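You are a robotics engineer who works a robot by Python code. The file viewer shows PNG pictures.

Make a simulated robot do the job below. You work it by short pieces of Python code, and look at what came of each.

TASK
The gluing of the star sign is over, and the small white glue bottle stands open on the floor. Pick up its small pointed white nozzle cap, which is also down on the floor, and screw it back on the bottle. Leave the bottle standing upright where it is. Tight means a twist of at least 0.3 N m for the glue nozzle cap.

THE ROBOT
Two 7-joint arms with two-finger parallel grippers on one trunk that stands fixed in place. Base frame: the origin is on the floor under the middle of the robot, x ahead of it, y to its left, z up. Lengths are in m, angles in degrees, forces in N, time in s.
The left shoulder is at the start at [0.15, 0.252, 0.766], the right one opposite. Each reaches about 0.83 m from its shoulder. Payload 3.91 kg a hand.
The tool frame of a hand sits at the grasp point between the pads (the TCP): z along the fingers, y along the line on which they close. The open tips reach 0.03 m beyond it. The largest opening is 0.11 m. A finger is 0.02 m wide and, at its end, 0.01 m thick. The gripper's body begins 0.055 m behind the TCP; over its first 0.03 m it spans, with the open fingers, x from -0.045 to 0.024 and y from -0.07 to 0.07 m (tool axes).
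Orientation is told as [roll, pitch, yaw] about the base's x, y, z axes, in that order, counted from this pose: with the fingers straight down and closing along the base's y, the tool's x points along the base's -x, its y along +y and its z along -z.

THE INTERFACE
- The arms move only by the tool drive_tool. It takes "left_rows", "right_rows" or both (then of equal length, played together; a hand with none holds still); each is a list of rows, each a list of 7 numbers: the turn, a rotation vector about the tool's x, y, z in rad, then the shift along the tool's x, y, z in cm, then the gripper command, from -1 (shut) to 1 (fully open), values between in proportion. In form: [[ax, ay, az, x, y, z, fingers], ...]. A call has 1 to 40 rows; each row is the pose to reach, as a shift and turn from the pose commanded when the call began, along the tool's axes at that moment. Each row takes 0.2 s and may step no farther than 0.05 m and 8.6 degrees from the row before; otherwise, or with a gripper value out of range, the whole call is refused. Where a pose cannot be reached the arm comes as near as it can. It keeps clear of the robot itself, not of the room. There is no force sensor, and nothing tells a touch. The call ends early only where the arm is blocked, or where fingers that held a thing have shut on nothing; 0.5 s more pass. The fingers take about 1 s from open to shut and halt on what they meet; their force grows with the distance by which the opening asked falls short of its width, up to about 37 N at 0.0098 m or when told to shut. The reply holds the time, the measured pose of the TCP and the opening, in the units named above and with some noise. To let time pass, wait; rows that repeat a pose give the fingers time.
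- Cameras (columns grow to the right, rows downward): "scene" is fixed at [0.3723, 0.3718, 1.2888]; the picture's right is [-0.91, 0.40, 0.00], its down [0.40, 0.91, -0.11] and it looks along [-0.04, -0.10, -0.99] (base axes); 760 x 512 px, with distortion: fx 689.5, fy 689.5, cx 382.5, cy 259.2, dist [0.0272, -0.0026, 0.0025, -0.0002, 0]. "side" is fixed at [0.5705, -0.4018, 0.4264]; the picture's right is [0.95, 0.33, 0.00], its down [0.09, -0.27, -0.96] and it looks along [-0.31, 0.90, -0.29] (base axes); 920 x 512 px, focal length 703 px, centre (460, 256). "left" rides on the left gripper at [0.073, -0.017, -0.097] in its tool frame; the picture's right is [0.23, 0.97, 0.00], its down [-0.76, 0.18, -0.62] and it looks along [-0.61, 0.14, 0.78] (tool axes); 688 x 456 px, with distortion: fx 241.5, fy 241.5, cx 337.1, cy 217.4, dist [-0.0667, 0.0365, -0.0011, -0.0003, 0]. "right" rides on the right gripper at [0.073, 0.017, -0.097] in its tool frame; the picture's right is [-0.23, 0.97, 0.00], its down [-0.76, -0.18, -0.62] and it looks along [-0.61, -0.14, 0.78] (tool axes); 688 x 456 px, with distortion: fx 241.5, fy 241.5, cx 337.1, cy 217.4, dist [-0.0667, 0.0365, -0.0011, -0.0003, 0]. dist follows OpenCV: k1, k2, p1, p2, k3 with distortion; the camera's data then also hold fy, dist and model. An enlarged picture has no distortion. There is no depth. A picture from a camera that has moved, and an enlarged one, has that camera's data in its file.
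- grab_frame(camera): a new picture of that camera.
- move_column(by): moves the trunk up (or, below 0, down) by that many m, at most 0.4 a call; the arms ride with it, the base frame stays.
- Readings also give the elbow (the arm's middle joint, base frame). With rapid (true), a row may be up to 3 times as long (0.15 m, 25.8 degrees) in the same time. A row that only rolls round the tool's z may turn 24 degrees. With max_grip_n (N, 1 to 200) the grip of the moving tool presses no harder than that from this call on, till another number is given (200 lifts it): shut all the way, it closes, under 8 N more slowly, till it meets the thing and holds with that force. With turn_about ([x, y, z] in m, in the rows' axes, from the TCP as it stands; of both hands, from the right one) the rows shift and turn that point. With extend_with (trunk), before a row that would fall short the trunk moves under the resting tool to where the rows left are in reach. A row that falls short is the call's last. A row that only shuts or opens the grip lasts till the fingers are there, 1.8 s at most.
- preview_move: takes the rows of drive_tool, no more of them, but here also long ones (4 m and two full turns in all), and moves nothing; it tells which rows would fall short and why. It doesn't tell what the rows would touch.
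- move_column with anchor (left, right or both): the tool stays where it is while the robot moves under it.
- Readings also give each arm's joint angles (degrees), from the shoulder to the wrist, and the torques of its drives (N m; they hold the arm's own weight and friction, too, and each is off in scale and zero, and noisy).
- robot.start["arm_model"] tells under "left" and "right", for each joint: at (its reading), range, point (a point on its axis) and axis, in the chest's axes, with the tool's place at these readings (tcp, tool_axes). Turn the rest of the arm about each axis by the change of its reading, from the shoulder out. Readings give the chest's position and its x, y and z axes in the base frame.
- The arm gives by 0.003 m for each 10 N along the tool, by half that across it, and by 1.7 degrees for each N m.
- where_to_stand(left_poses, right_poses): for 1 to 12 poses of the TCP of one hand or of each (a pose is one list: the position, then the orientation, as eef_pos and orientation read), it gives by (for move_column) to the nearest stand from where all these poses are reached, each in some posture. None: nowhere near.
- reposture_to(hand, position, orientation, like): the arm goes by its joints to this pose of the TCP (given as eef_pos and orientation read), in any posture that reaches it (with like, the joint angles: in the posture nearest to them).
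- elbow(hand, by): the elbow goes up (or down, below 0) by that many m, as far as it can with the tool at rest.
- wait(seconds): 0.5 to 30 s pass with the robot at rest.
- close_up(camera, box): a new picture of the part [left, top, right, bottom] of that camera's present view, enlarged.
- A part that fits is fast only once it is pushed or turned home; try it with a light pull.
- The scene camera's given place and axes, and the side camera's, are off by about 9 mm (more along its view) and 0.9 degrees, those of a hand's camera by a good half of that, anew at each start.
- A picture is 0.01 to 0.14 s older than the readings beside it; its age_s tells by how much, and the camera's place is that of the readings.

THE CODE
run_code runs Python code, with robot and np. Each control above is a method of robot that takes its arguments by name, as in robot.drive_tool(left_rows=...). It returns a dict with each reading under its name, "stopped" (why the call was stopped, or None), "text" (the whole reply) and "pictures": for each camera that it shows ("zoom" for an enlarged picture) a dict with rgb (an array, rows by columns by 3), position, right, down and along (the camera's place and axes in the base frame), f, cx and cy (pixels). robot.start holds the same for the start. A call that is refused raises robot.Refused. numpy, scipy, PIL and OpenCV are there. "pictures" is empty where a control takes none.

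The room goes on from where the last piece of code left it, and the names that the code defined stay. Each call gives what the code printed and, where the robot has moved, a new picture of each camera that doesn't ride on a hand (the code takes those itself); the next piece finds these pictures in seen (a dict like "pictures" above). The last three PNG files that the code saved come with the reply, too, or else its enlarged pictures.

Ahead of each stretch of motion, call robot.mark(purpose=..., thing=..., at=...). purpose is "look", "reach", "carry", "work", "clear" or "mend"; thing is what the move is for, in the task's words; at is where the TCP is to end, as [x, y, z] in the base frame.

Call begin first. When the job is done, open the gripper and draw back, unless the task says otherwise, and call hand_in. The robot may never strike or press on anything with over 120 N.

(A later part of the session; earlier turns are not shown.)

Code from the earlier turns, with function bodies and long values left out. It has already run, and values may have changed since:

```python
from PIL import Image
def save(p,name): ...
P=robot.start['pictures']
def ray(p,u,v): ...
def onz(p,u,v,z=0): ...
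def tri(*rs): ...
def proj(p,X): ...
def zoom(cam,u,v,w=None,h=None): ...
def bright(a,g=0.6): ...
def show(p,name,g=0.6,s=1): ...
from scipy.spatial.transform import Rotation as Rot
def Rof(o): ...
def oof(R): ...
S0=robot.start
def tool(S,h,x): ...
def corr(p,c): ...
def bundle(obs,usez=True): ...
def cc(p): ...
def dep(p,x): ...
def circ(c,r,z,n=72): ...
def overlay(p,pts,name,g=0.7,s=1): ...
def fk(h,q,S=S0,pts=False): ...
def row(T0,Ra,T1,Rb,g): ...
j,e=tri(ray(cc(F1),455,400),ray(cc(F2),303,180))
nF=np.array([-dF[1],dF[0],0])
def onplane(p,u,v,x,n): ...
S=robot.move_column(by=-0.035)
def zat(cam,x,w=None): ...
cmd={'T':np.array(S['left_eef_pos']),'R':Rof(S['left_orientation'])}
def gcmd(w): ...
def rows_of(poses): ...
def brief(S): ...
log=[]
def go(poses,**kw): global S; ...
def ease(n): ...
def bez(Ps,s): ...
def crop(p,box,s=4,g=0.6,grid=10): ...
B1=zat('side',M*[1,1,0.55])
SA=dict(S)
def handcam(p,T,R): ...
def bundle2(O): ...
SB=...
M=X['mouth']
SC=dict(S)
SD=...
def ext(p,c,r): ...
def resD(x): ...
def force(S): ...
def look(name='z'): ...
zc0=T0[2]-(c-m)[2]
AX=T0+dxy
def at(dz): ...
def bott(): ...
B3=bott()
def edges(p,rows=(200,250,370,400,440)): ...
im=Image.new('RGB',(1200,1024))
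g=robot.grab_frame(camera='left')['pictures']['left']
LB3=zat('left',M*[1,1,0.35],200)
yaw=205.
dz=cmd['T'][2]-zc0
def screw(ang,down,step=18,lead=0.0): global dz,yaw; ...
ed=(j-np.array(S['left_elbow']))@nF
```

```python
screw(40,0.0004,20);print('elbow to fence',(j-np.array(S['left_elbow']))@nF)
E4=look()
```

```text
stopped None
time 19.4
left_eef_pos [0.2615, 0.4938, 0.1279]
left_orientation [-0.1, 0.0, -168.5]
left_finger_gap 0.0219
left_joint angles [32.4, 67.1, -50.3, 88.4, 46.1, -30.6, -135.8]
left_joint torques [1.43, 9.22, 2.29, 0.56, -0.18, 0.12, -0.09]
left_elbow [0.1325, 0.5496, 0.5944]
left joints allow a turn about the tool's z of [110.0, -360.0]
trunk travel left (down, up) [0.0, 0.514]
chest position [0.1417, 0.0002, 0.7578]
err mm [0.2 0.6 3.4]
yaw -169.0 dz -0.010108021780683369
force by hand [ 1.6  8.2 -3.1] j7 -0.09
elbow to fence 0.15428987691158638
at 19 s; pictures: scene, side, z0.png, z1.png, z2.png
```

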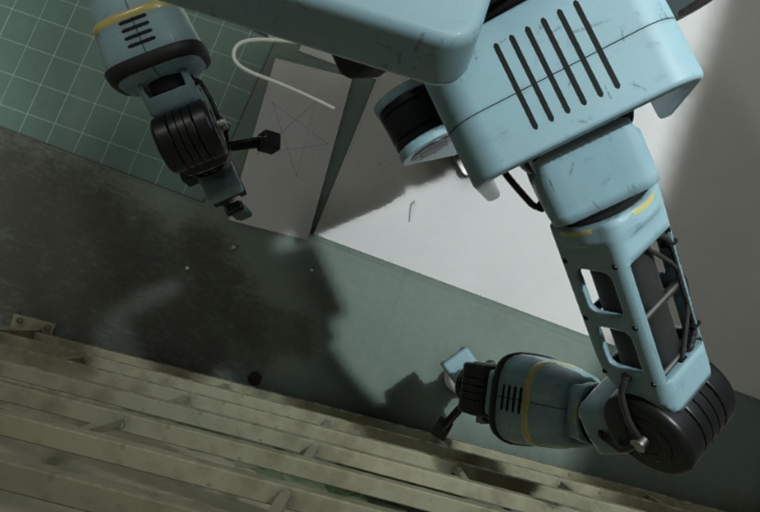

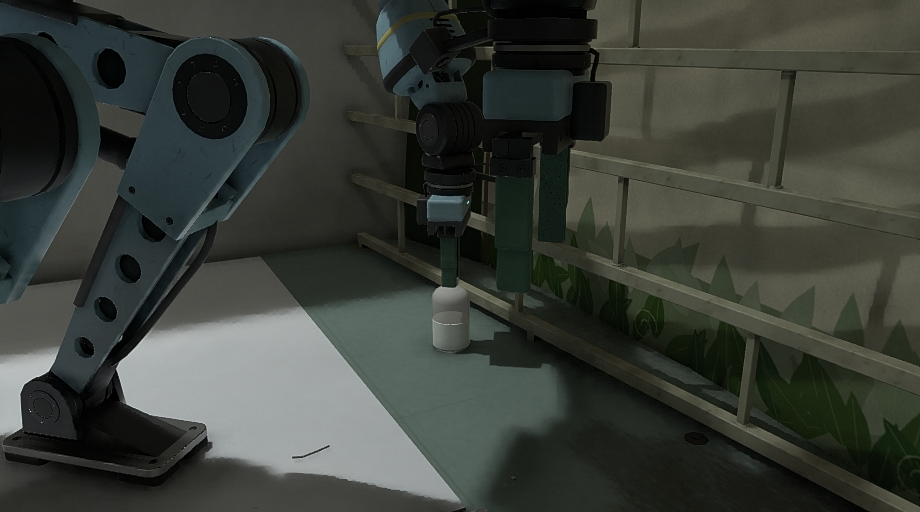

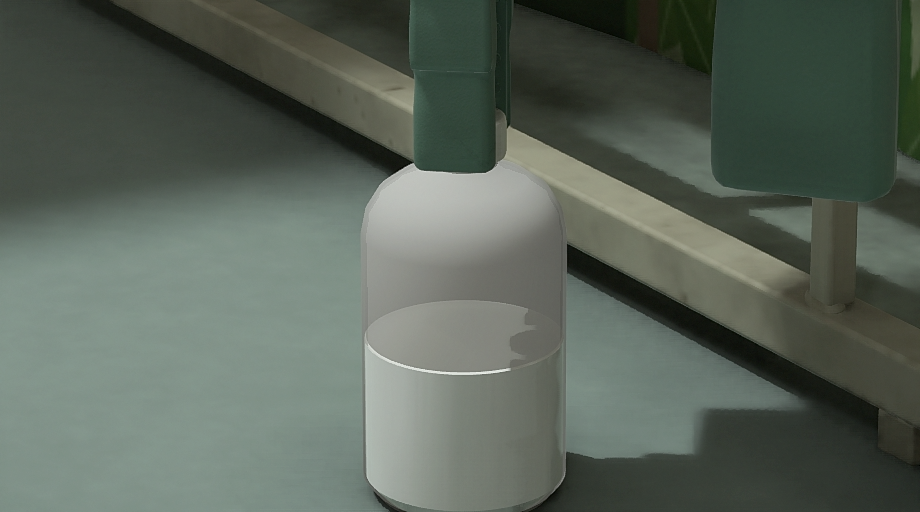

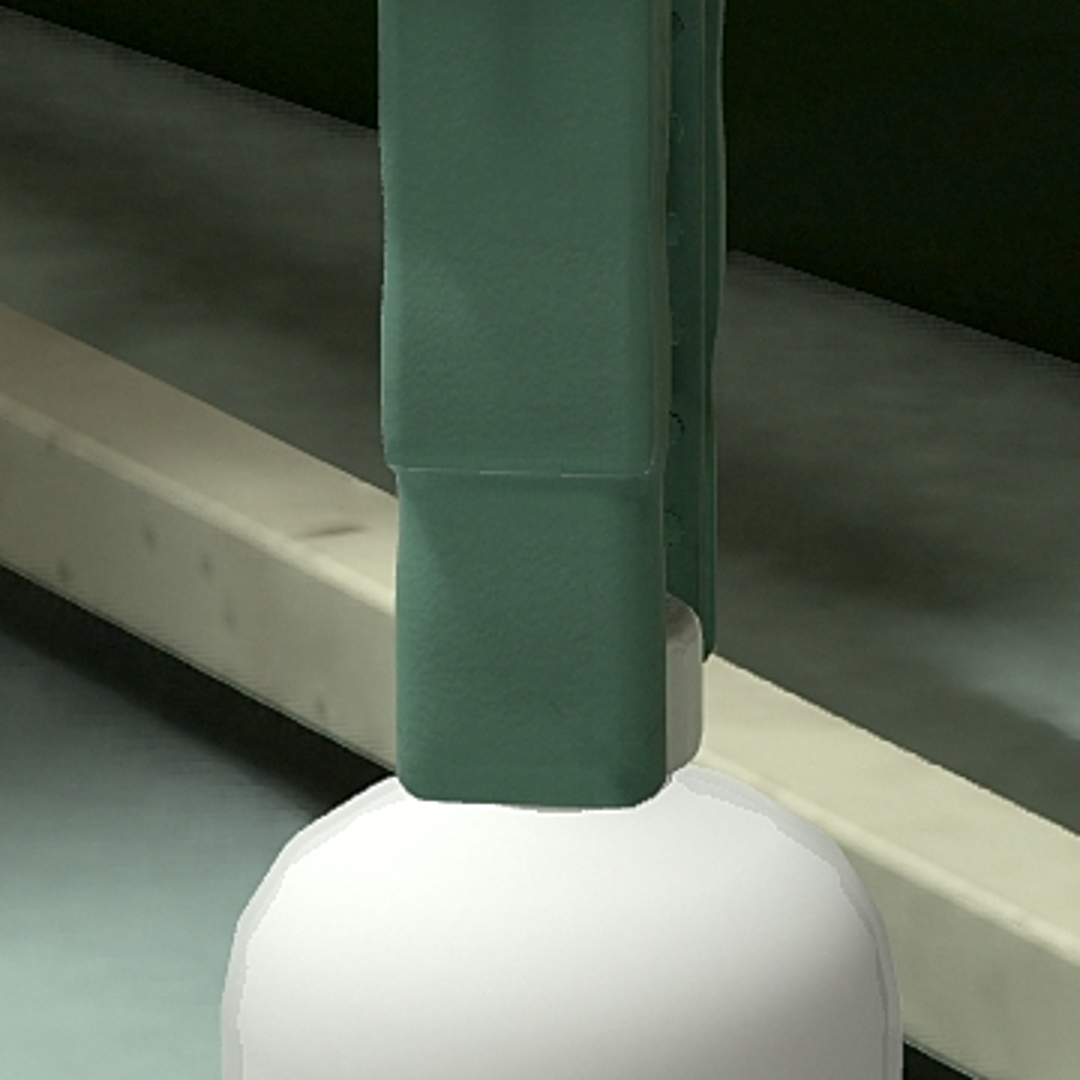

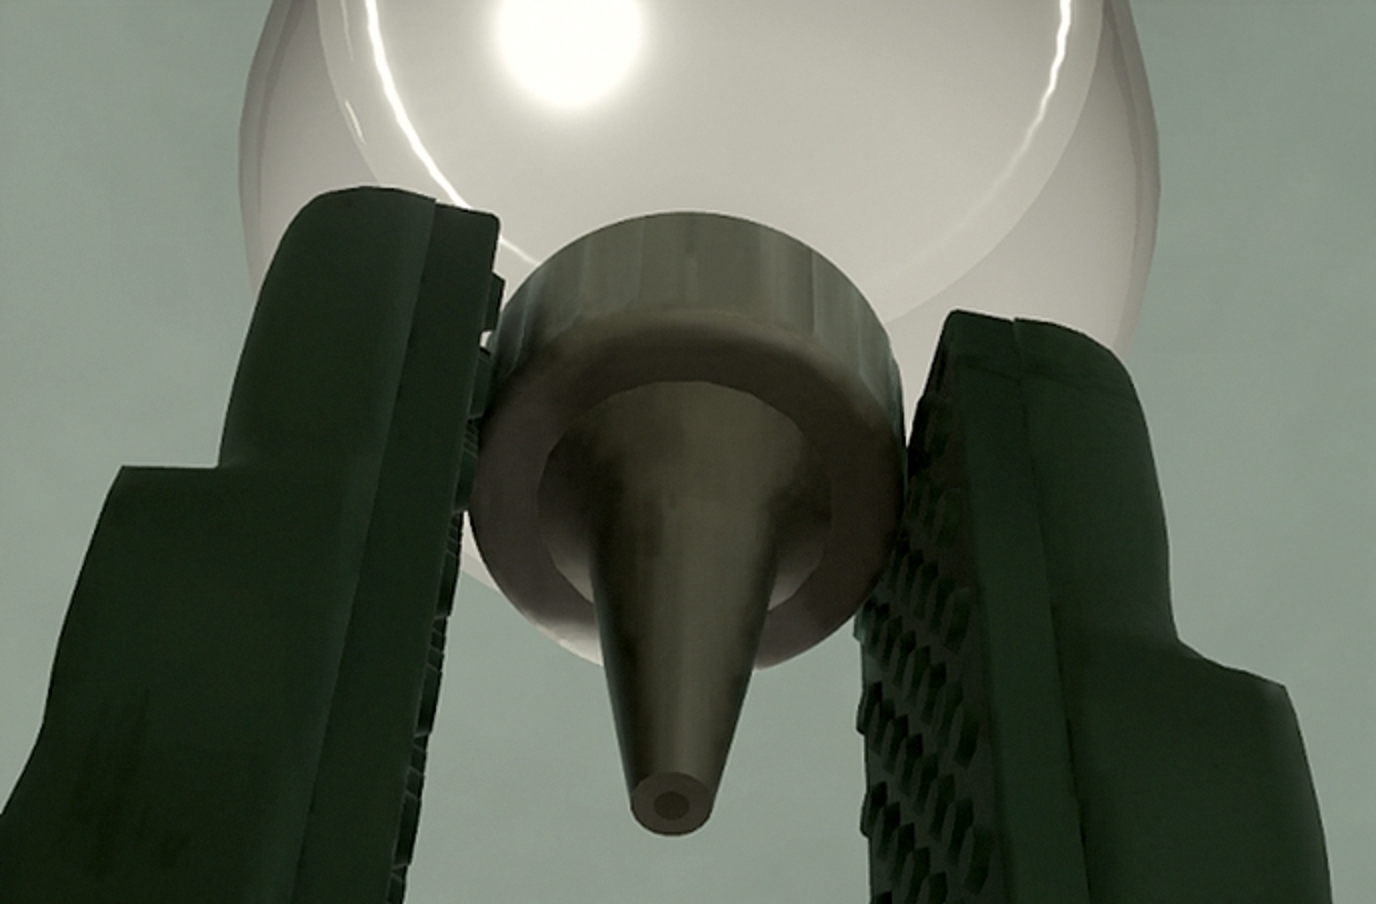

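```python
robot.mark(purpose='reach',thing='glue nozzle cap',at=[0.2626,0.4937,0.128])
go_=gcmd(0.042)
AX=AX+[0.0005,0.0002,0]
poses=[(at(dz+0.0025),Rof([0,0,yaw]),-1),(at(dz+0.004),Rof([0,0,yaw]),-1),(at(dz+0.004),Rof([0,0,yaw]),go_)]
dz+=0.004
steps=np.cumsum([12,20]+[23.2]*12+[21.6,12]);print(steps[-1])
poses+=[(at(dz),Rof([0,0,yaw+a]),go_) for a in steps]
# rotation vectors beyond half a turn are written out unwrapped
def rows_of(poses):
    out=[];prev=np.zeros(3)
    for T,R,g in poses:
        r=row(cmd['T'],cmd['R'],T,R,g);v=np.array(r[:3]);a=np.linalg.norm(v)
        if a>1e-6:
            w=v*(1-2*np.pi/a)
            if np.linalg.norm(w-prev)<np.linalg.norm(v-prev): v=w
        prev=v;out.append(list(v)+r[3:])
    return out
pv=robot.preview_move(left_rows=rows_of(poses))['text'];print(pv)
if 'every row' in pv:
    go(poses);yaw+=steps[-1];SE=dict(S);E5=look()
```

```text
343.99999999999994
every row is in reach
stopped None
time 23.8
left_eef_pos [0.2607, 0.4933, 0.1273]
left_orientation [0.3, -0.1, 175.4]
left_finger_gap 0.0418
left_joint angles [31.7, -2.0, 49.4, 88.5, 11.2, -77.1, 124.2]
left_joint torques [0.3, 4.91, 1.73, 4.85, -0.09, -0.02, -0.05]
left_elbow [0.0831, 0.2618, 0.4167]
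left joints allow a turn about the tool's z of [360.0, -50.0]
trunk travel left (down, up) [0.0, 0.514]
chest position [0.142, 0.0006, 0.7578]
err mm [-1.1 -0.1 -1.2]
at 24 s; pictures: scene, side, z0.png, z1.png, z2.png
```

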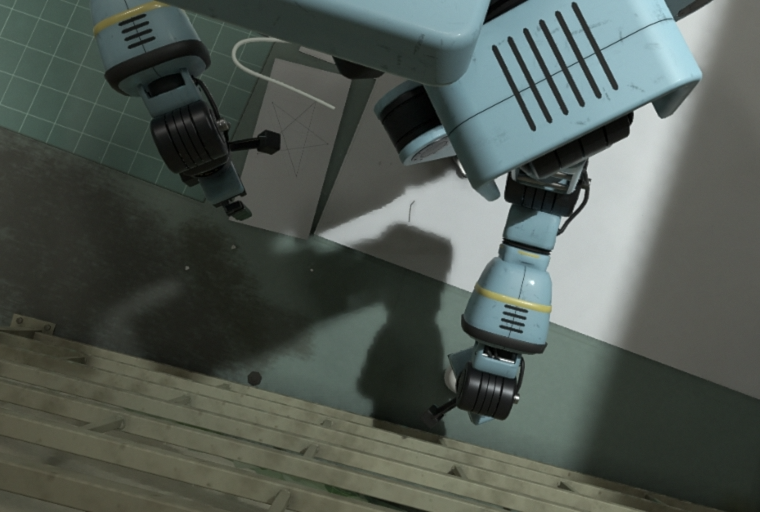

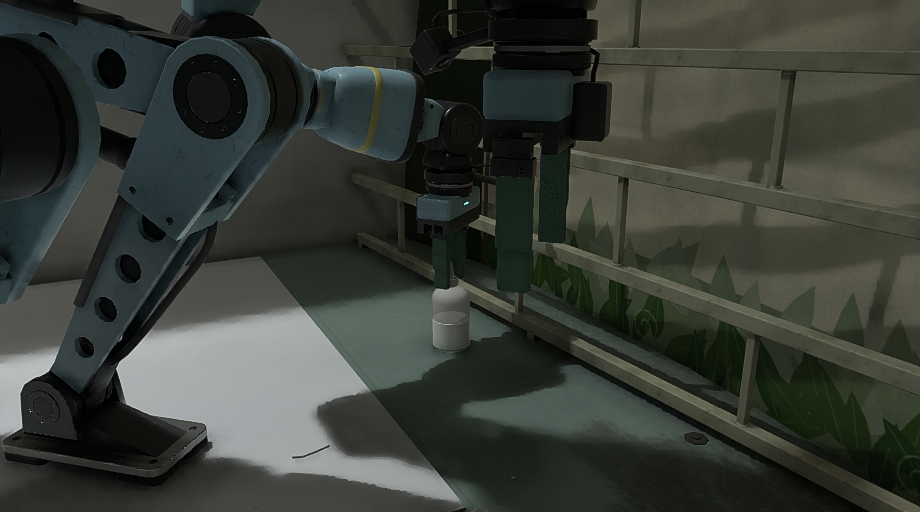

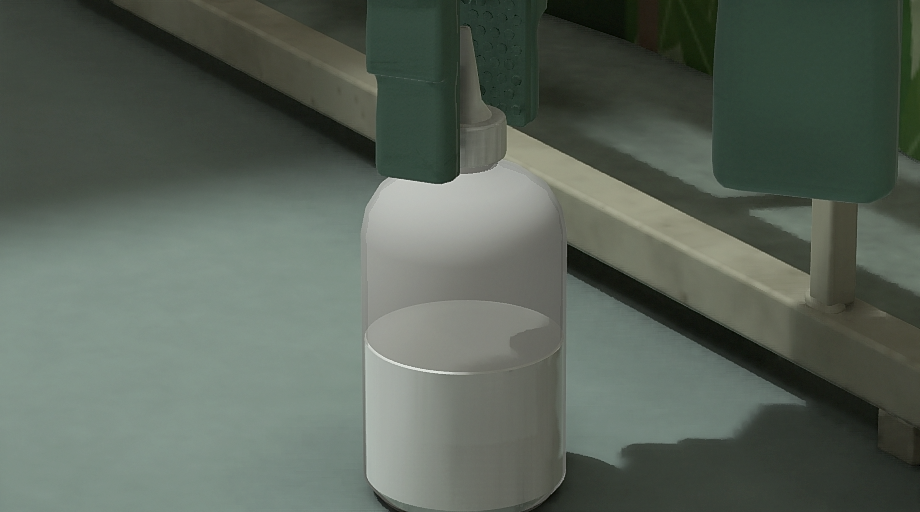

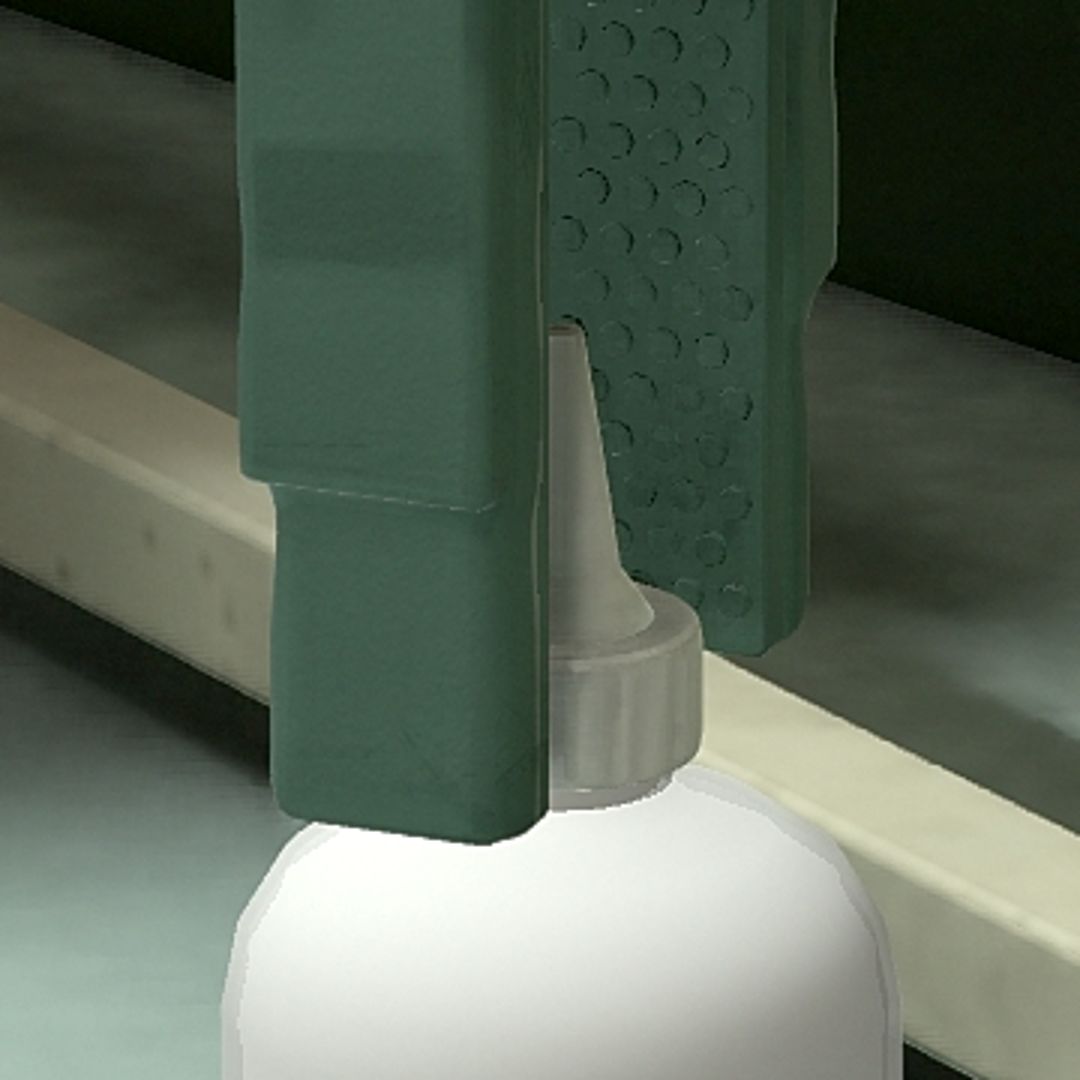

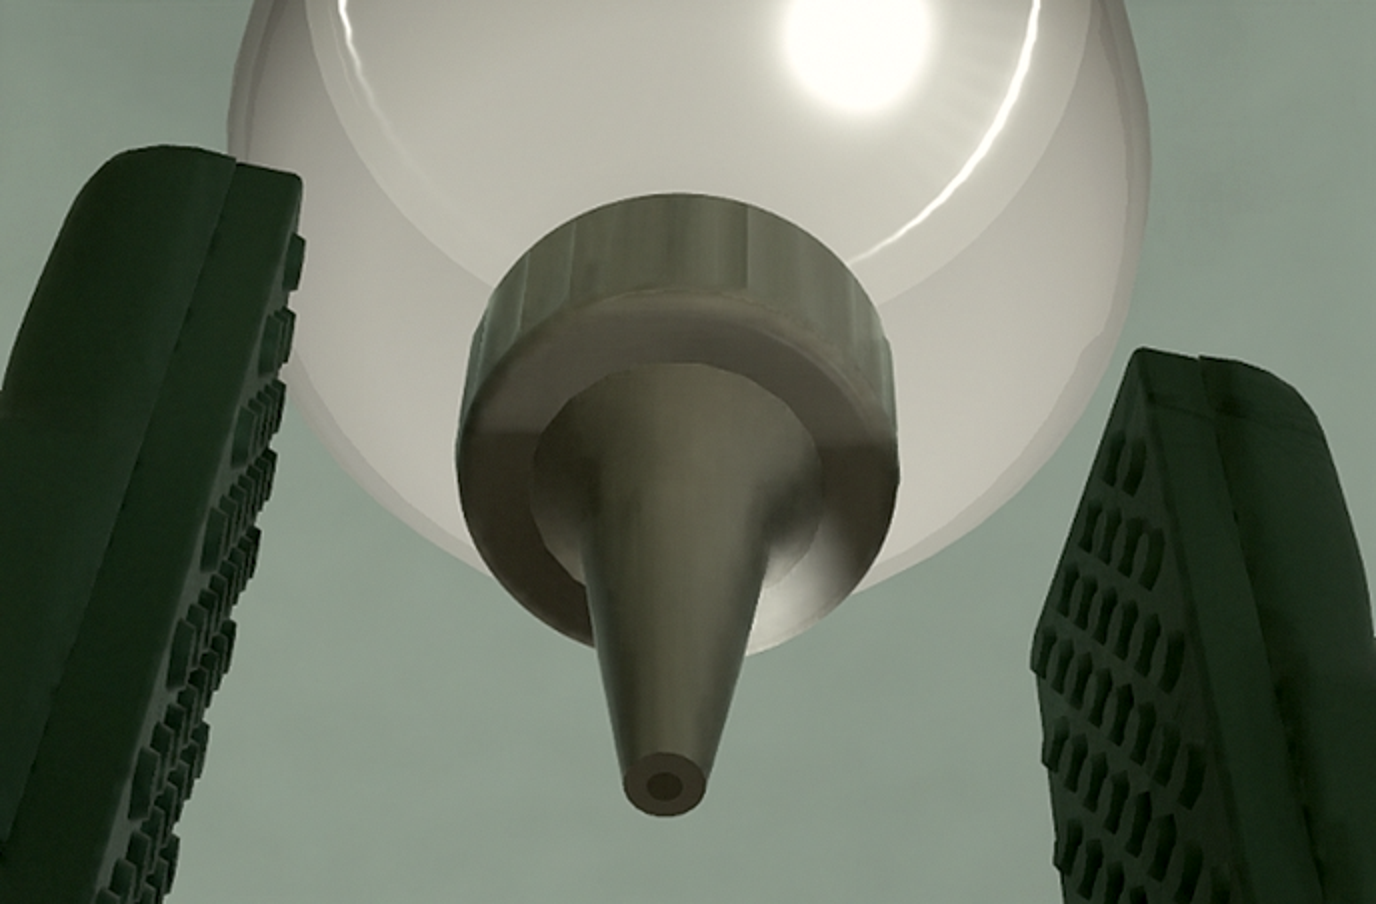

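```python
AX=AX+[0.0010,0.0005,0]
robot.mark(purpose='reach',thing='glue nozzle cap',at=[0.2626,0.4937,0.1275])
go([(at(dz),Rof([0,0,yaw]),gcmd(0.032)),(at(dz),Rof([0,0,yaw]),-1)])
robot.mark(purpose='work',thing='glue nozzle cap',at=[0.2626,0.4937,0.126])
def brief(S): print(S['stopped'],S['time'],S['left_eef_pos'],S['left_orientation'],S['left_finger_gap'],S['left_joint angles'],S['left_joint torques'])
if 0.020<S['left_finger_gap']<0.024:
    for k in range(4):
        screw(45,0.0004,22.5,0.006 if k==0 else 0)
        if S['stopped'] or S['left_joint torques'][6]<-0.17: break
E6=look()
```

```text
stopped None
time 24.4
left_eef_pos [0.2624, 0.4927, 0.1283]
left_orientation [0.0, 0.0, 174.9]
left_finger_gap 0.022
left_joint angles [31.7, -2.0, 49.2, 88.5, 10.9, -76.7, 124.1]
left_joint torques [-0.2, 5.45, 1.64, 4.83, 0.06, -0.01, -0.08]
left_elbow [0.0831, 0.2618, 0.4167]
left joints allow a turn about the tool's z of [360.0, -50.0]
trunk travel left (down, up) [0.0, 0.514]
chest position [0.142, 0.0006, 0.7578]
err mm [-0.4 -1.2 -0.2]
None 25.4 [0.2631, 0.4945, 0.1267] [0.1, -0.1, 130.2] 0.0217 [24.1, 6.7, 36.6, 88.0, 19.8, -73.4, 91.7] [-0.69, 4.11, 0.85, 2.23, 0.3, 0.59, -0.09]
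err mm [0.3 0.6 4.6]
yaw 129.99999999999994 dz -0.01250802178068337
force by hand [  0.9   2.6 -11.4] j7 -0.09
None 26.3 [0.2629, 0.4944, 0.1263] [0.0, 0.0, 85.4] 0.0217 [17.8, 17.1, 24.4, 88.0, 28.2, -67.9, 59.5] [-0.79, 4.95, 1.48, 1.96, 0.08, 0.39, -0.11]
err mm [0.1 0.5 4.6]
yaw 84.99999999999994 dz -0.012908021780683369
force by hand [  0.3   4.1 -11. ] j7 -0.11
None 27.2 [0.2636, 0.4942, 0.1264] [0.1, -0.1, 40.1] 0.0217 [13.6, 28.9, 12.1, 87.9, 35.6, -60.8, 26.8] [-0.88, 5.63, 2.23, 1.57, -0.03, 0.5, -0.05]
err mm [0.8 0.3 5.1]
yaw 39.99999999999994 dz -0.013308021780683368
force by hand [ -0.    5.7 -10.4] j7 -0.05
None 28.0 [0.265, 0.4943, 0.1267] [0.1, -0.4, -4.5] 0.0217 [12.3, 40.8, -0.5, 87.9, 41.6, -52.4, -5.8] [-3.7, 5.65, 1.56, 0.73, -0.19, -0.16, -0.15]
err mm [2.2 0.4 5.8]
yaw -5.000000000000057 dz -0.013708021780683368
force by hand [-4.7  5.5 -5.4] j7 -0.15
at 28 s; pictures: scene, side, z0.png, z1.png, z2.png
```

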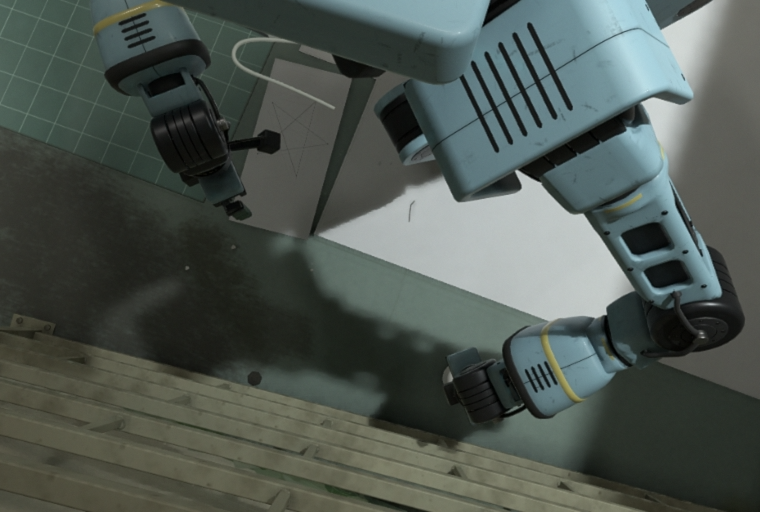

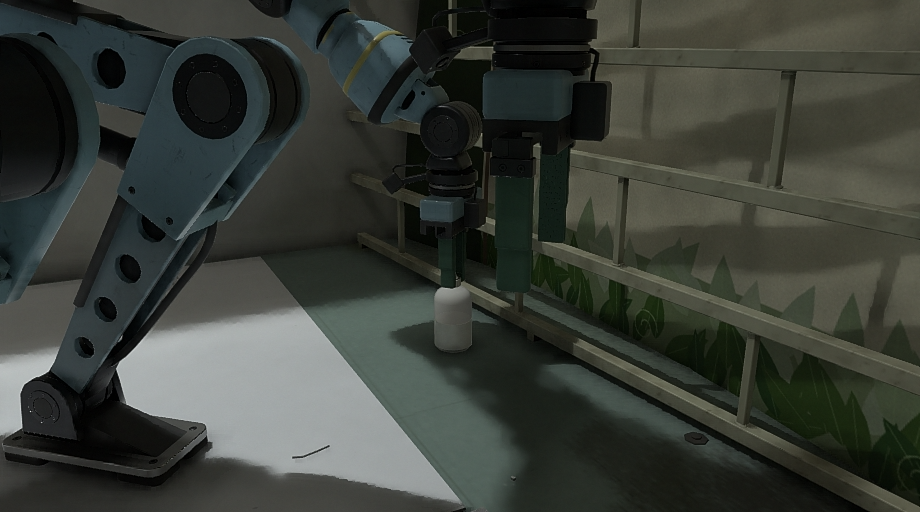

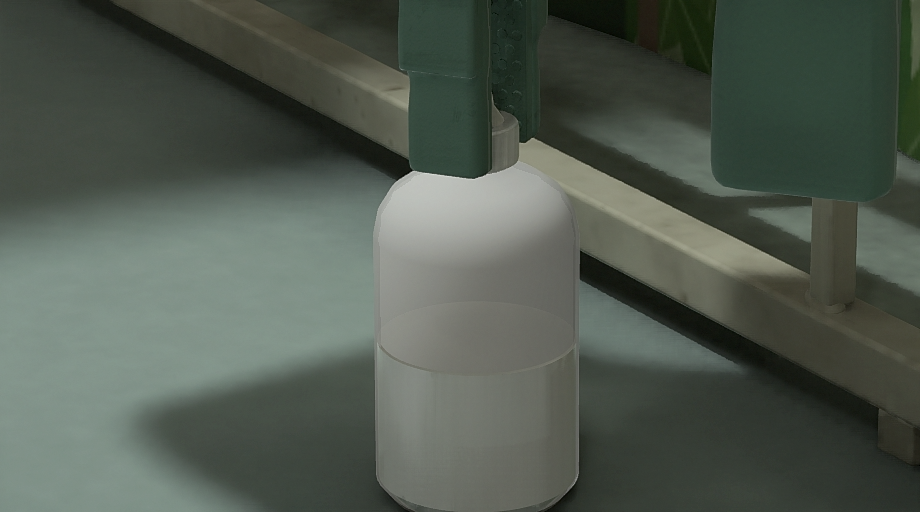

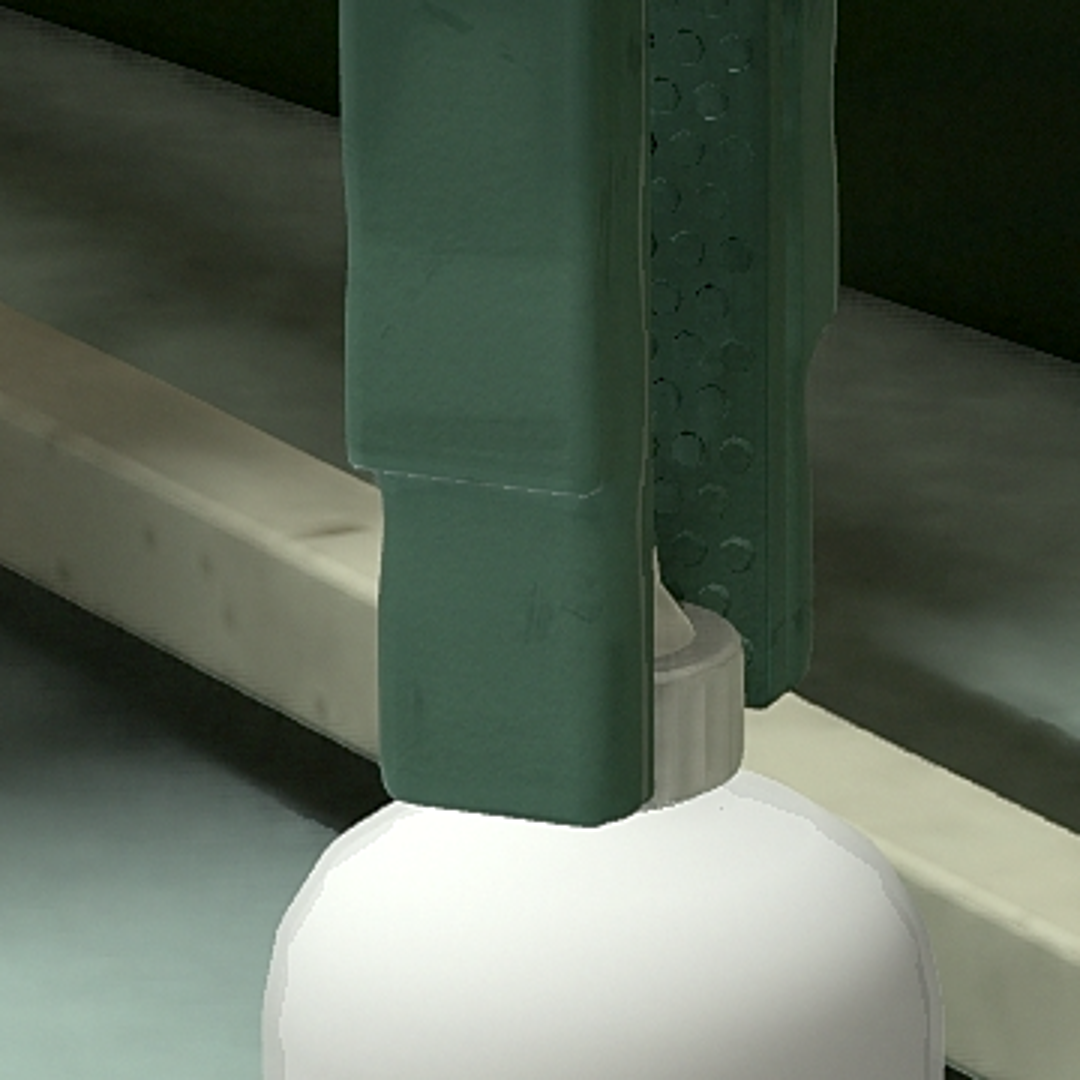

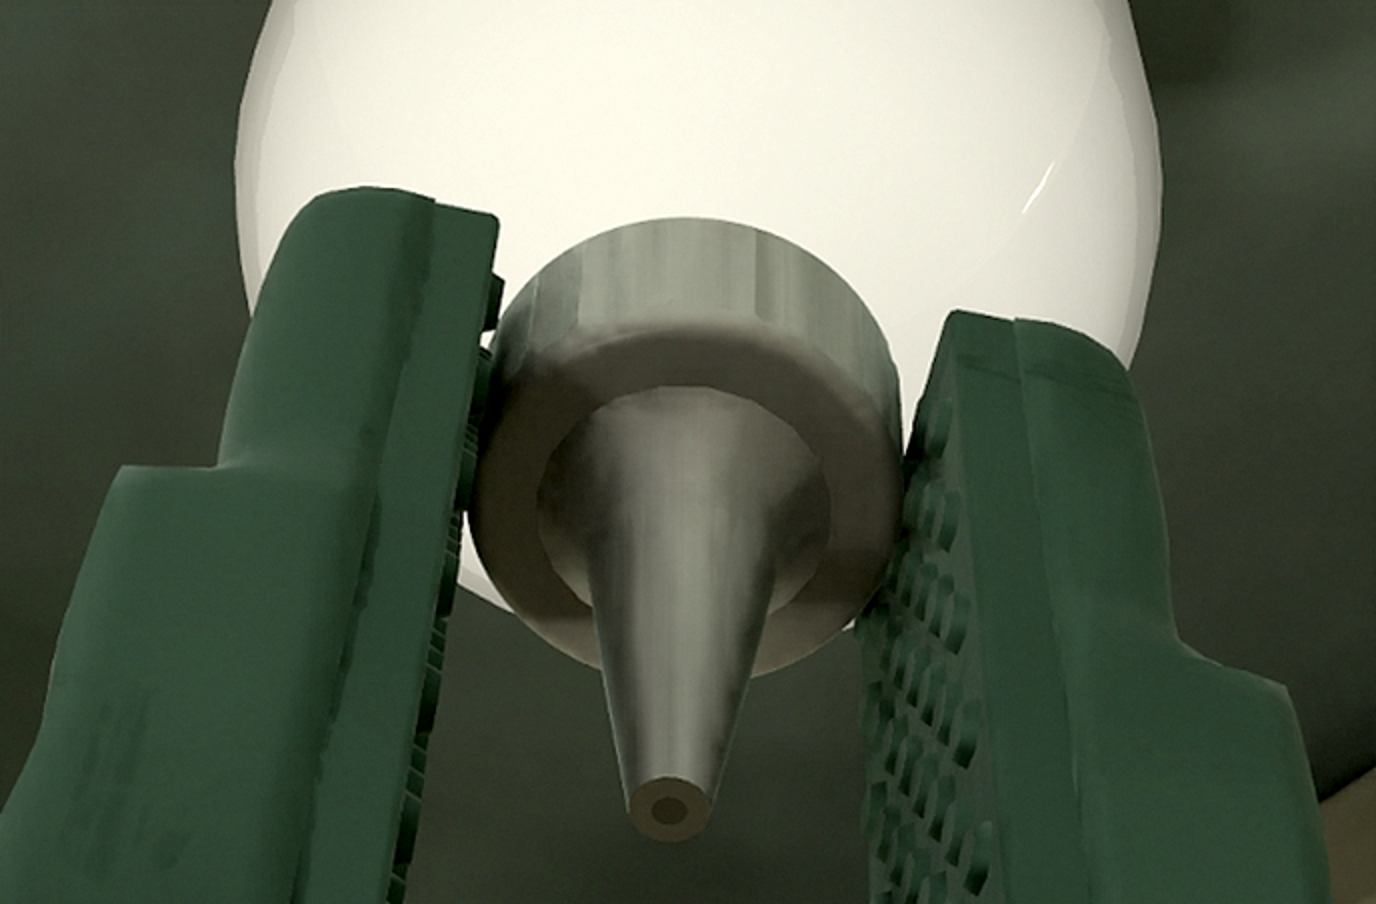

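```python
S1={'left_joint angles':[-8.2,40.6,23.2,111.2,46.8,-65.3,-2.7],'left_joint torques':[-3.13,5.87,6.02,2.83,0.07,-0.01,-0.08],'chest position':SA['chest position'],'chest axes':SA['chest axes']}
free=[S0,S1,SA,SB,SC,SD,SE,log[-5]]
def reg(S):
    T,R,J=fk('left',S['left_joint angles'],S,True);g=np.array([0,0,9.81])
    pts=[((J[1][0]+J[3][0])/2,3),(J[3][0],3),(J[4][0],4),(J[5][0],5)]
    A=np.zeros((7,len(pts)+1))
    for k,(p,n) in enumerate(pts):
        for i in range(n): A[i,k]=np.cross(J[i][1],p-J[i][0])@g
    for i in range(7): A[i,-1]=np.cross(J[i][1],R[:,0]*0.01)@g
    return np.c_[A,np.eye(7)]
A=np.vstack([reg(s) for s in free]);b=np.concatenate([s['left_joint torques'] for s in free])
w=np.tile(1/np.array([.3,.3,.2,.2,.06,.05,.02]),len(free))
th=np.linalg.lstsq(A*w[:,None],b*w,rcond=None)[0];print(np.round(th,2));print(np.round((b-A@th).reshape(-1,7),2))
def force(S):
    T,R,J=fk('left',S['left_joint angles'],S,True);c=np.r_[T[:2],0]
    Jv=np.array([np.r_[np.cross(a,c-p),a] for p,a in J]);d=np.array(S['left_joint torques'])-reg(S)@th
    F=np.linalg.lstsq(Jv*w[:7,None],d*w[:7],rcond=None)[0];print('on floor: F',np.round(F[:3],1),'M',np.round(F[3:],2));return F
for s in log: print(s['time'],end=' ');force(s)
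B4=bott();print(edges(B4));show(B4,'z0.png',0.8)
```

```text
[ 1.109837e+04 -5.544110e+03 -3.290000e+00  2.790000e+00 -6.000000e-02
  3.500000e-01  8.600000e-01  3.900000e-01 -3.100000e-01 -0.000000e+00
 -2.000000e-02 -7.000000e-02]
[[-0.24 -0.55  0.    0.16 -0.04 -0.02 -0.02]
 [ 0.11 -0.76  0.02 -0.18  0.07 -0.   -0.01]
 [ 0.1   0.53 -0.35  0.28 -0.08  0.    0.02]
 [ 0.2   0.68  0.23 -0.08  0.09 -0.01 -0.03]
 [ 0.38  0.26 -0.01 -0.47 -0.01 -0.01  0.02]
 [ 0.05 -0.18  0.22  0.07 -0.01  0.03  0.01]
 [-0.04 -0.27 -0.01  0.12 -0.08 -0.    0.02]
 [-0.56  0.29 -0.1   0.1   0.07  0.01 -0.01]]
4.7 on floor: F [-1.7  0.3  2.2] M [ 0.05 -0.46  0.02]
6.3 on floor: F [ 2.4  1.1 -2.8] M [-0.39  0.57 -0.03]
7.0 on floor: F [ 10.7  -0.8 -14.1] M [0.22 2.38 0.02]
11.6 on floor: F [-0.5 -0.3  0.3] M [ 0.11 -0.17  0.01]
13.3 on floor: F [-0.2 -0.6 -4. ] M [ 0.32 -0.06  0.02]
16.1 on floor: F [-1.8 -2.6 -7.4] M [ 1.01 -0.5  -0.01]
17.7 on floor: F [ -1.6  -2.9 -10.1] M [ 1.34 -0.62  0.01]
18.7 on floor: F [ -2.5  -0.9 -13.1] M [ 0.54 -0.95 -0.02]
19.4 on floor: F [ -1.   -0.7 -14.3] M [ 0.42 -0.59 -0.03]
23.8 on floor: F [-0.3 -1.   0.7] M [ 0.38 -0.03  0.02]
24.4 on floor: F [-0.7 -0.2  0.6] M [ 0.05 -0.28 -0.01]
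25.4 on floor: F [  2.3  -1.  -11.9] M [ 0.44  0.08 -0.02]
26.3 on floor: F [  4.   -1.1 -13.6] M [ 0.43  0.89 -0.04]
27.2 on floor: F [  4.2  -1.2 -15.9] M [0.56 0.85 0.02]
28.0 on floor: F [ -2.9  -3.4 -13.5] M [ 1.27 -0.77 -0.08]
[(200, 366, 590), (250, 367, 590), (370, 367, 590), (400, 340, 590), (440, 341, 590)]
at 28 s; pictures: z0.png
```

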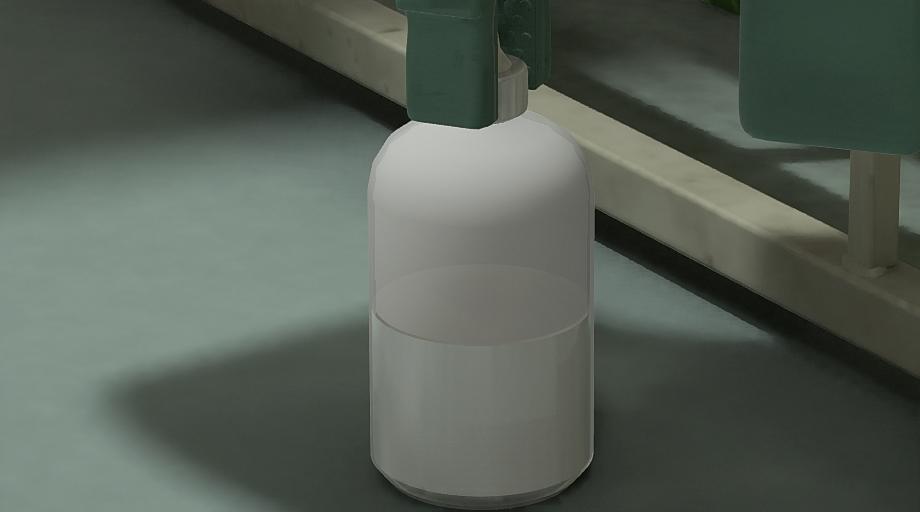

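```python
errs={11.6:(-.3,-.6,-2,175),13.3:(2.1,.5,2.2,205),16.1:(1.1,-.9,4.7,29),17.7:(1.3,1.8,3.7,-75),18.7:(1,1.6,3.5,-129),19.4:(.2,.6,3.4,-169),23.8:(-1.1,-.1,-1.2,175),24.4:(-.4,-1.2,-.2,175),25.4:(.3,.6,4.6,130),26.3:(.1,.5,4.6,85),27.2:(.8,.3,5.1,40),28.0:(2.2,.4,5.8,-5)}
def jac(S):
    T,R,J=fk('left',S['left_joint angles'],S,True);return np.array([np.r_[np.cross(a,T-p),a] for p,a in J]).T
grp=[0,0,1,1,2,2,2];AA=[];bb=[];ww=np.array([1/.0007]*3+[1/.002]*3)
for s in log:
    if s['time'] in errs:
        e=errs[s['time']];dp=np.r_[np.array(e[:3])/1000,Rot.from_matrix(Rof(s['left_orientation'])@Rof([0,0,e[3]]).T).as_rotvec()]
        d=np.array(s['left_joint torques'])-reg(s)@th;Jm=jac(s);a=np.zeros((6,3))
        for i in range(7): a[:,grp[i]]-=Jm[:,i]*d[i]
        AA.append(np.c_[a,np.eye(6)]*ww[:,None]);bb.append(dp*ww);print(s['time'],np.round(d,2),np.round(np.degrees(dp[3:]),2))
k_=np.linalg.lstsq(np.vstack(AA),np.concatenate(bb),rcond=None)[0];print('K',1/k_[:3],'bias',k_[3:6]*1000,np.degrees(k_[6:]))
print(np.round((np.concatenate(bb)-np.vstack(AA)@k_).reshape(-1,6),1))
Jm=jac(S);Cm=Jm@np.diag(k_[grp])@Jm.T
d=Cm@np.array([0,0,10,0,0,0]);print('per 10 N',np.round(d[:3]*1000,2),np.round(np.degrees(d[3:]),2))
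```

```text
11.6 [ 0.05 -0.18  0.22  0.07 -0.01  0.03  0.01] [-0.01 -0.1   0.2 ]
13.3 [-0.49 -1.07 -0.06 -1.11 -0.07  0.11  0.02] [ 0.18 -0.14 -0.1 ]
16.1 [-1.75 -1.65 -2.37 -1.46 -0.16 -0.02 -0.01] [ 0.1  -0.17  0.3 ]
17.7 [-1.36 -2.38 -2.63 -0.85 -0.28 -0.02  0.01] [-0.17 -0.15  0.5 ]
18.7 [-1.14 -2.56 -3.37 -1.29 -0.18  0.04 -0.02] [-0.05 -0.22  0.5 ]
19.4 [-0.23 -3.02 -2.85 -1.1  -0.18  0.14 -0.02] [0.1  0.02 0.5 ]
23.8 [-0.04 -0.27 -0.01  0.12 -0.08 -0.    0.02] [-0.29  0.12  0.4 ]
24.4 [-0.56  0.29 -0.1   0.1   0.07  0.01 -0.01] [ 0.   0.  -0.1]
25.4 [-0.16 -1.96 -2.24 -2.23  0.31  0.61 -0.02] [0.01 0.14 0.2 ]
26.3 [ 0.35 -2.01 -2.8  -2.07  0.09  0.4  -0.04] [0.  0.  0.4]
27.2 [ 0.37 -2.26 -2.92 -1.91 -0.02  0.51  0.02] [ 0.14 -0.01  0.1 ]
28.0 [-2.87 -3.18 -4.05 -2.18 -0.19 -0.15 -0.08] [ 0.07 -0.41  0.5 ]
K [1396.99149285  784.62601245  137.83484963] bias [-0.59020858 -0.63900286  1.88146103] [-0.05697353  0.03935953  0.23775544]
[[ 0.4  0.1 -5.5  0.5 -1.3 -0.2]
 [ 3.2  0.7 -0.5  1.5 -1.  -2.9]
 [-0.6 -2.   2.2  0.7  0.5 -0. ]
 [-0.6  2.3  1.  -1.1  0.4  1.5]
 [-1.6  2.1  0.5 -0.2  0.1  1.5]
 [-1.5  0.4  0.6  0.8  1.2  1.5]
 [-0.8  0.7 -4.4 -1.9  0.9  1.4]
 [ 0.1 -0.7 -2.9  0.5 -0.4 -3. ]
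 [ 1.7 -0.7  1.9 -0.8 -0.1 -0.6]
 [ 0.5 -1.   1.8 -0.9 -0.2  0.8]
 [ 1.  -0.9  2.6  0.8 -0.4 -1.5]
 [-1.7 -1.1  2.6  0.1  0.4  1.4]]
per 10 N [1.95 0.81 1.13] [ 0.08 -0.23 -0.03]
at 28 s; pictures: none, as the robot has not moved
```

```python
AA=[];bb=[]
for s in log:
    if s['time'] in errs:
        e=errs[s['time']];dp=np.r_[np.array(e[:3])/1000,Rot.from_matrix(Rof(s['left_orientation'])@Rof([0,0,e[3]]).T).as_rotvec()]
        d=np.array(s['left_joint torques'])-reg(s)@th;Jm=jac(s);a=np.zeros((6,4))
        F=np.linalg.lstsq(Jm.T*w[:7,None],d*w[:7],rcond=None)[0];a[2,3]=-F[2]
        for i in range(7): a[:,grp[i]]-=Jm[:,i]*d[i]
        AA.append(np.c_[a,np.eye(6)]*ww[:,None]);bb.append(dp*ww)
k_=np.linalg.lstsq(np.vstack(AA),np.concatenate(bb),rcond=None)[0];print('K',1/k_[:4],'bias',k_[4:7]*1000,np.degrees(k_[7:]))
print(np.round((np.concatenate(bb)-np.vstack(AA)@k_).reshape(-1,6),1))
Jm=jac(S);Cm=Jm@np.diag(k_[grp])@Jm.T;Cm[2,2]+=k_[3]
d=Cm@np.array([0,0,10,0,0,0]);print('per 10 N',np.round(d[:3]*1000,2),np.round(np.degrees(d[3:]),2))
```

```text
K [1921.10504077 1233.89570428  140.1326564  3293.23753427] bias [-0.12712742 -0.31113295 -0.37963773] [-0.02631834 -0.01984347  0.2482953 ]
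[[-0.3 -0.3 -2.2  0.3 -0.8 -0.3]
 [ 2.7  0.6  1.4  1.6 -0.7 -3. ]
 [-0.3 -1.9  2.8  0.8  0.3  0. ]
 [-0.2  2.3  0.4 -1.2  0.2  1.5]
 [-0.9  2.  -1.3 -0.3 -0.3  1.5]
 [-1.1  0.3 -1.9  0.6  1.   1.5]
 [-1.5  0.3 -0.9 -2.2  1.5  1.3]
 [-0.5 -1.2  0.6  0.2  0.1 -3.1]
 [ 1.3 -0.3  0.6 -0.4 -0.1 -0.5]
 [ 0.3 -0.5 -0.1 -0.6 -0.3  1. ]
 [ 1.  -0.6 -0.4  1.  -0.5 -1.4]
 [-0.6 -0.6  1.   0.3 -0.3  1.4]]
per 10 N [1.31 0.57 3.79] [ 0.05 -0.15 -0.02]
at 28 s; pictures: none, as the robot has not moved
```

```python
tilt=np.zeros(3)
def tighten(dF,ang,n1=4,n2=3,extra=np.zeros(6)):
    global yaw,dz,AX,tilt
    Jm=jac(S);Cm=Jm@np.diag(k_[grp])@Jm.T;Cm[2,2]+=k_[3]
    d=-Cm@np.array([0,0,dF,0,0,0])+extra;d[5]=0
    T0=cmd['T'].copy();Rt=lambda t,y:Rot.from_rotvec(t).as_matrix()@Rof([0,0,y])
    poses=[(T0+d[:3]*i/n1,Rt(tilt+d[3:]*i/n1,yaw),-1) for i in range(1,n1+1)]
    poses+=[(T0+d[:3],Rt(tilt+d[3:],yaw-ang*i/n2),-1) for i in range(1,n2+1)]
    go(poses);tilt=tilt+d[3:];yaw-=ang;force(S);print('yaw',yaw)
robot.mark(purpose='work',thing='glue nozzle cap',at=[0.2655,0.4943,0.126])
tighten(25,12,extra=np.r_[0,0,0,0,np.radians(0.15),0])
print(S['text']);E7=look()
```

```text
None 29.7 [0.2648, 0.4949, 0.122] [0.0, -0.3, -16.1] 0.0217 [13.1, 43.5, -4.5, 86.7, 43.1, -49.8, -15.0] [-5.24, 4.25, -1.93, -1.62, -0.27, -0.28, -0.23]
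err mm [ 5.3  2.4 10.6]
on floor: F [ -3.4  -3.6 -28.1] M [ 1.36 -0.77 -0.16]
yaw -17.000000000000057
time: 29.7
left_eef_pos: [0.2648, 0.4949, 0.122]
left_orientation: [0.0, -0.3, -16.1]
left_finger_gap: 0.0217
left_joint angles: [13.1, 43.5, -4.5, 86.7, 43.1, -49.8, -15.0]
left_joint torques: [-5.24, 4.25, -1.93, -1.62, -0.27, -0.28, -0.23]
left_elbow: [0.0401, 0.4775, 0.5263]
right_eef_pos: [0.4764, 0.0596, 0.3082]
right_orientation: [0.1, -0.2, 0.0]
right_finger_gap: 0.1099
right_joint angles: [106.8, 2.8, -98.0, 85.9, -120.5, 79.6, -91.9]
right_joint torques: [18.25, -4.87, 7.4, 2.93, 0.16, 0.0, -0.01]
right_elbow: [0.4415, -0.2368, 0.5681]
left joints allow a turn about the tool's z of: [270.0, -320.0]
trunk travel left (down, up): [0.0, 0.514]
chest position: [0.1412, -0.0018, 0.7574]
chest axes: [[0.6753, 0.0012, -0.7375], [0.0, 1.0, 0.0017], [0.7375, -0.0011, 0.6753]]
at 30 s; pictures: scene, side, z0.png, z1.png, z2.png
```

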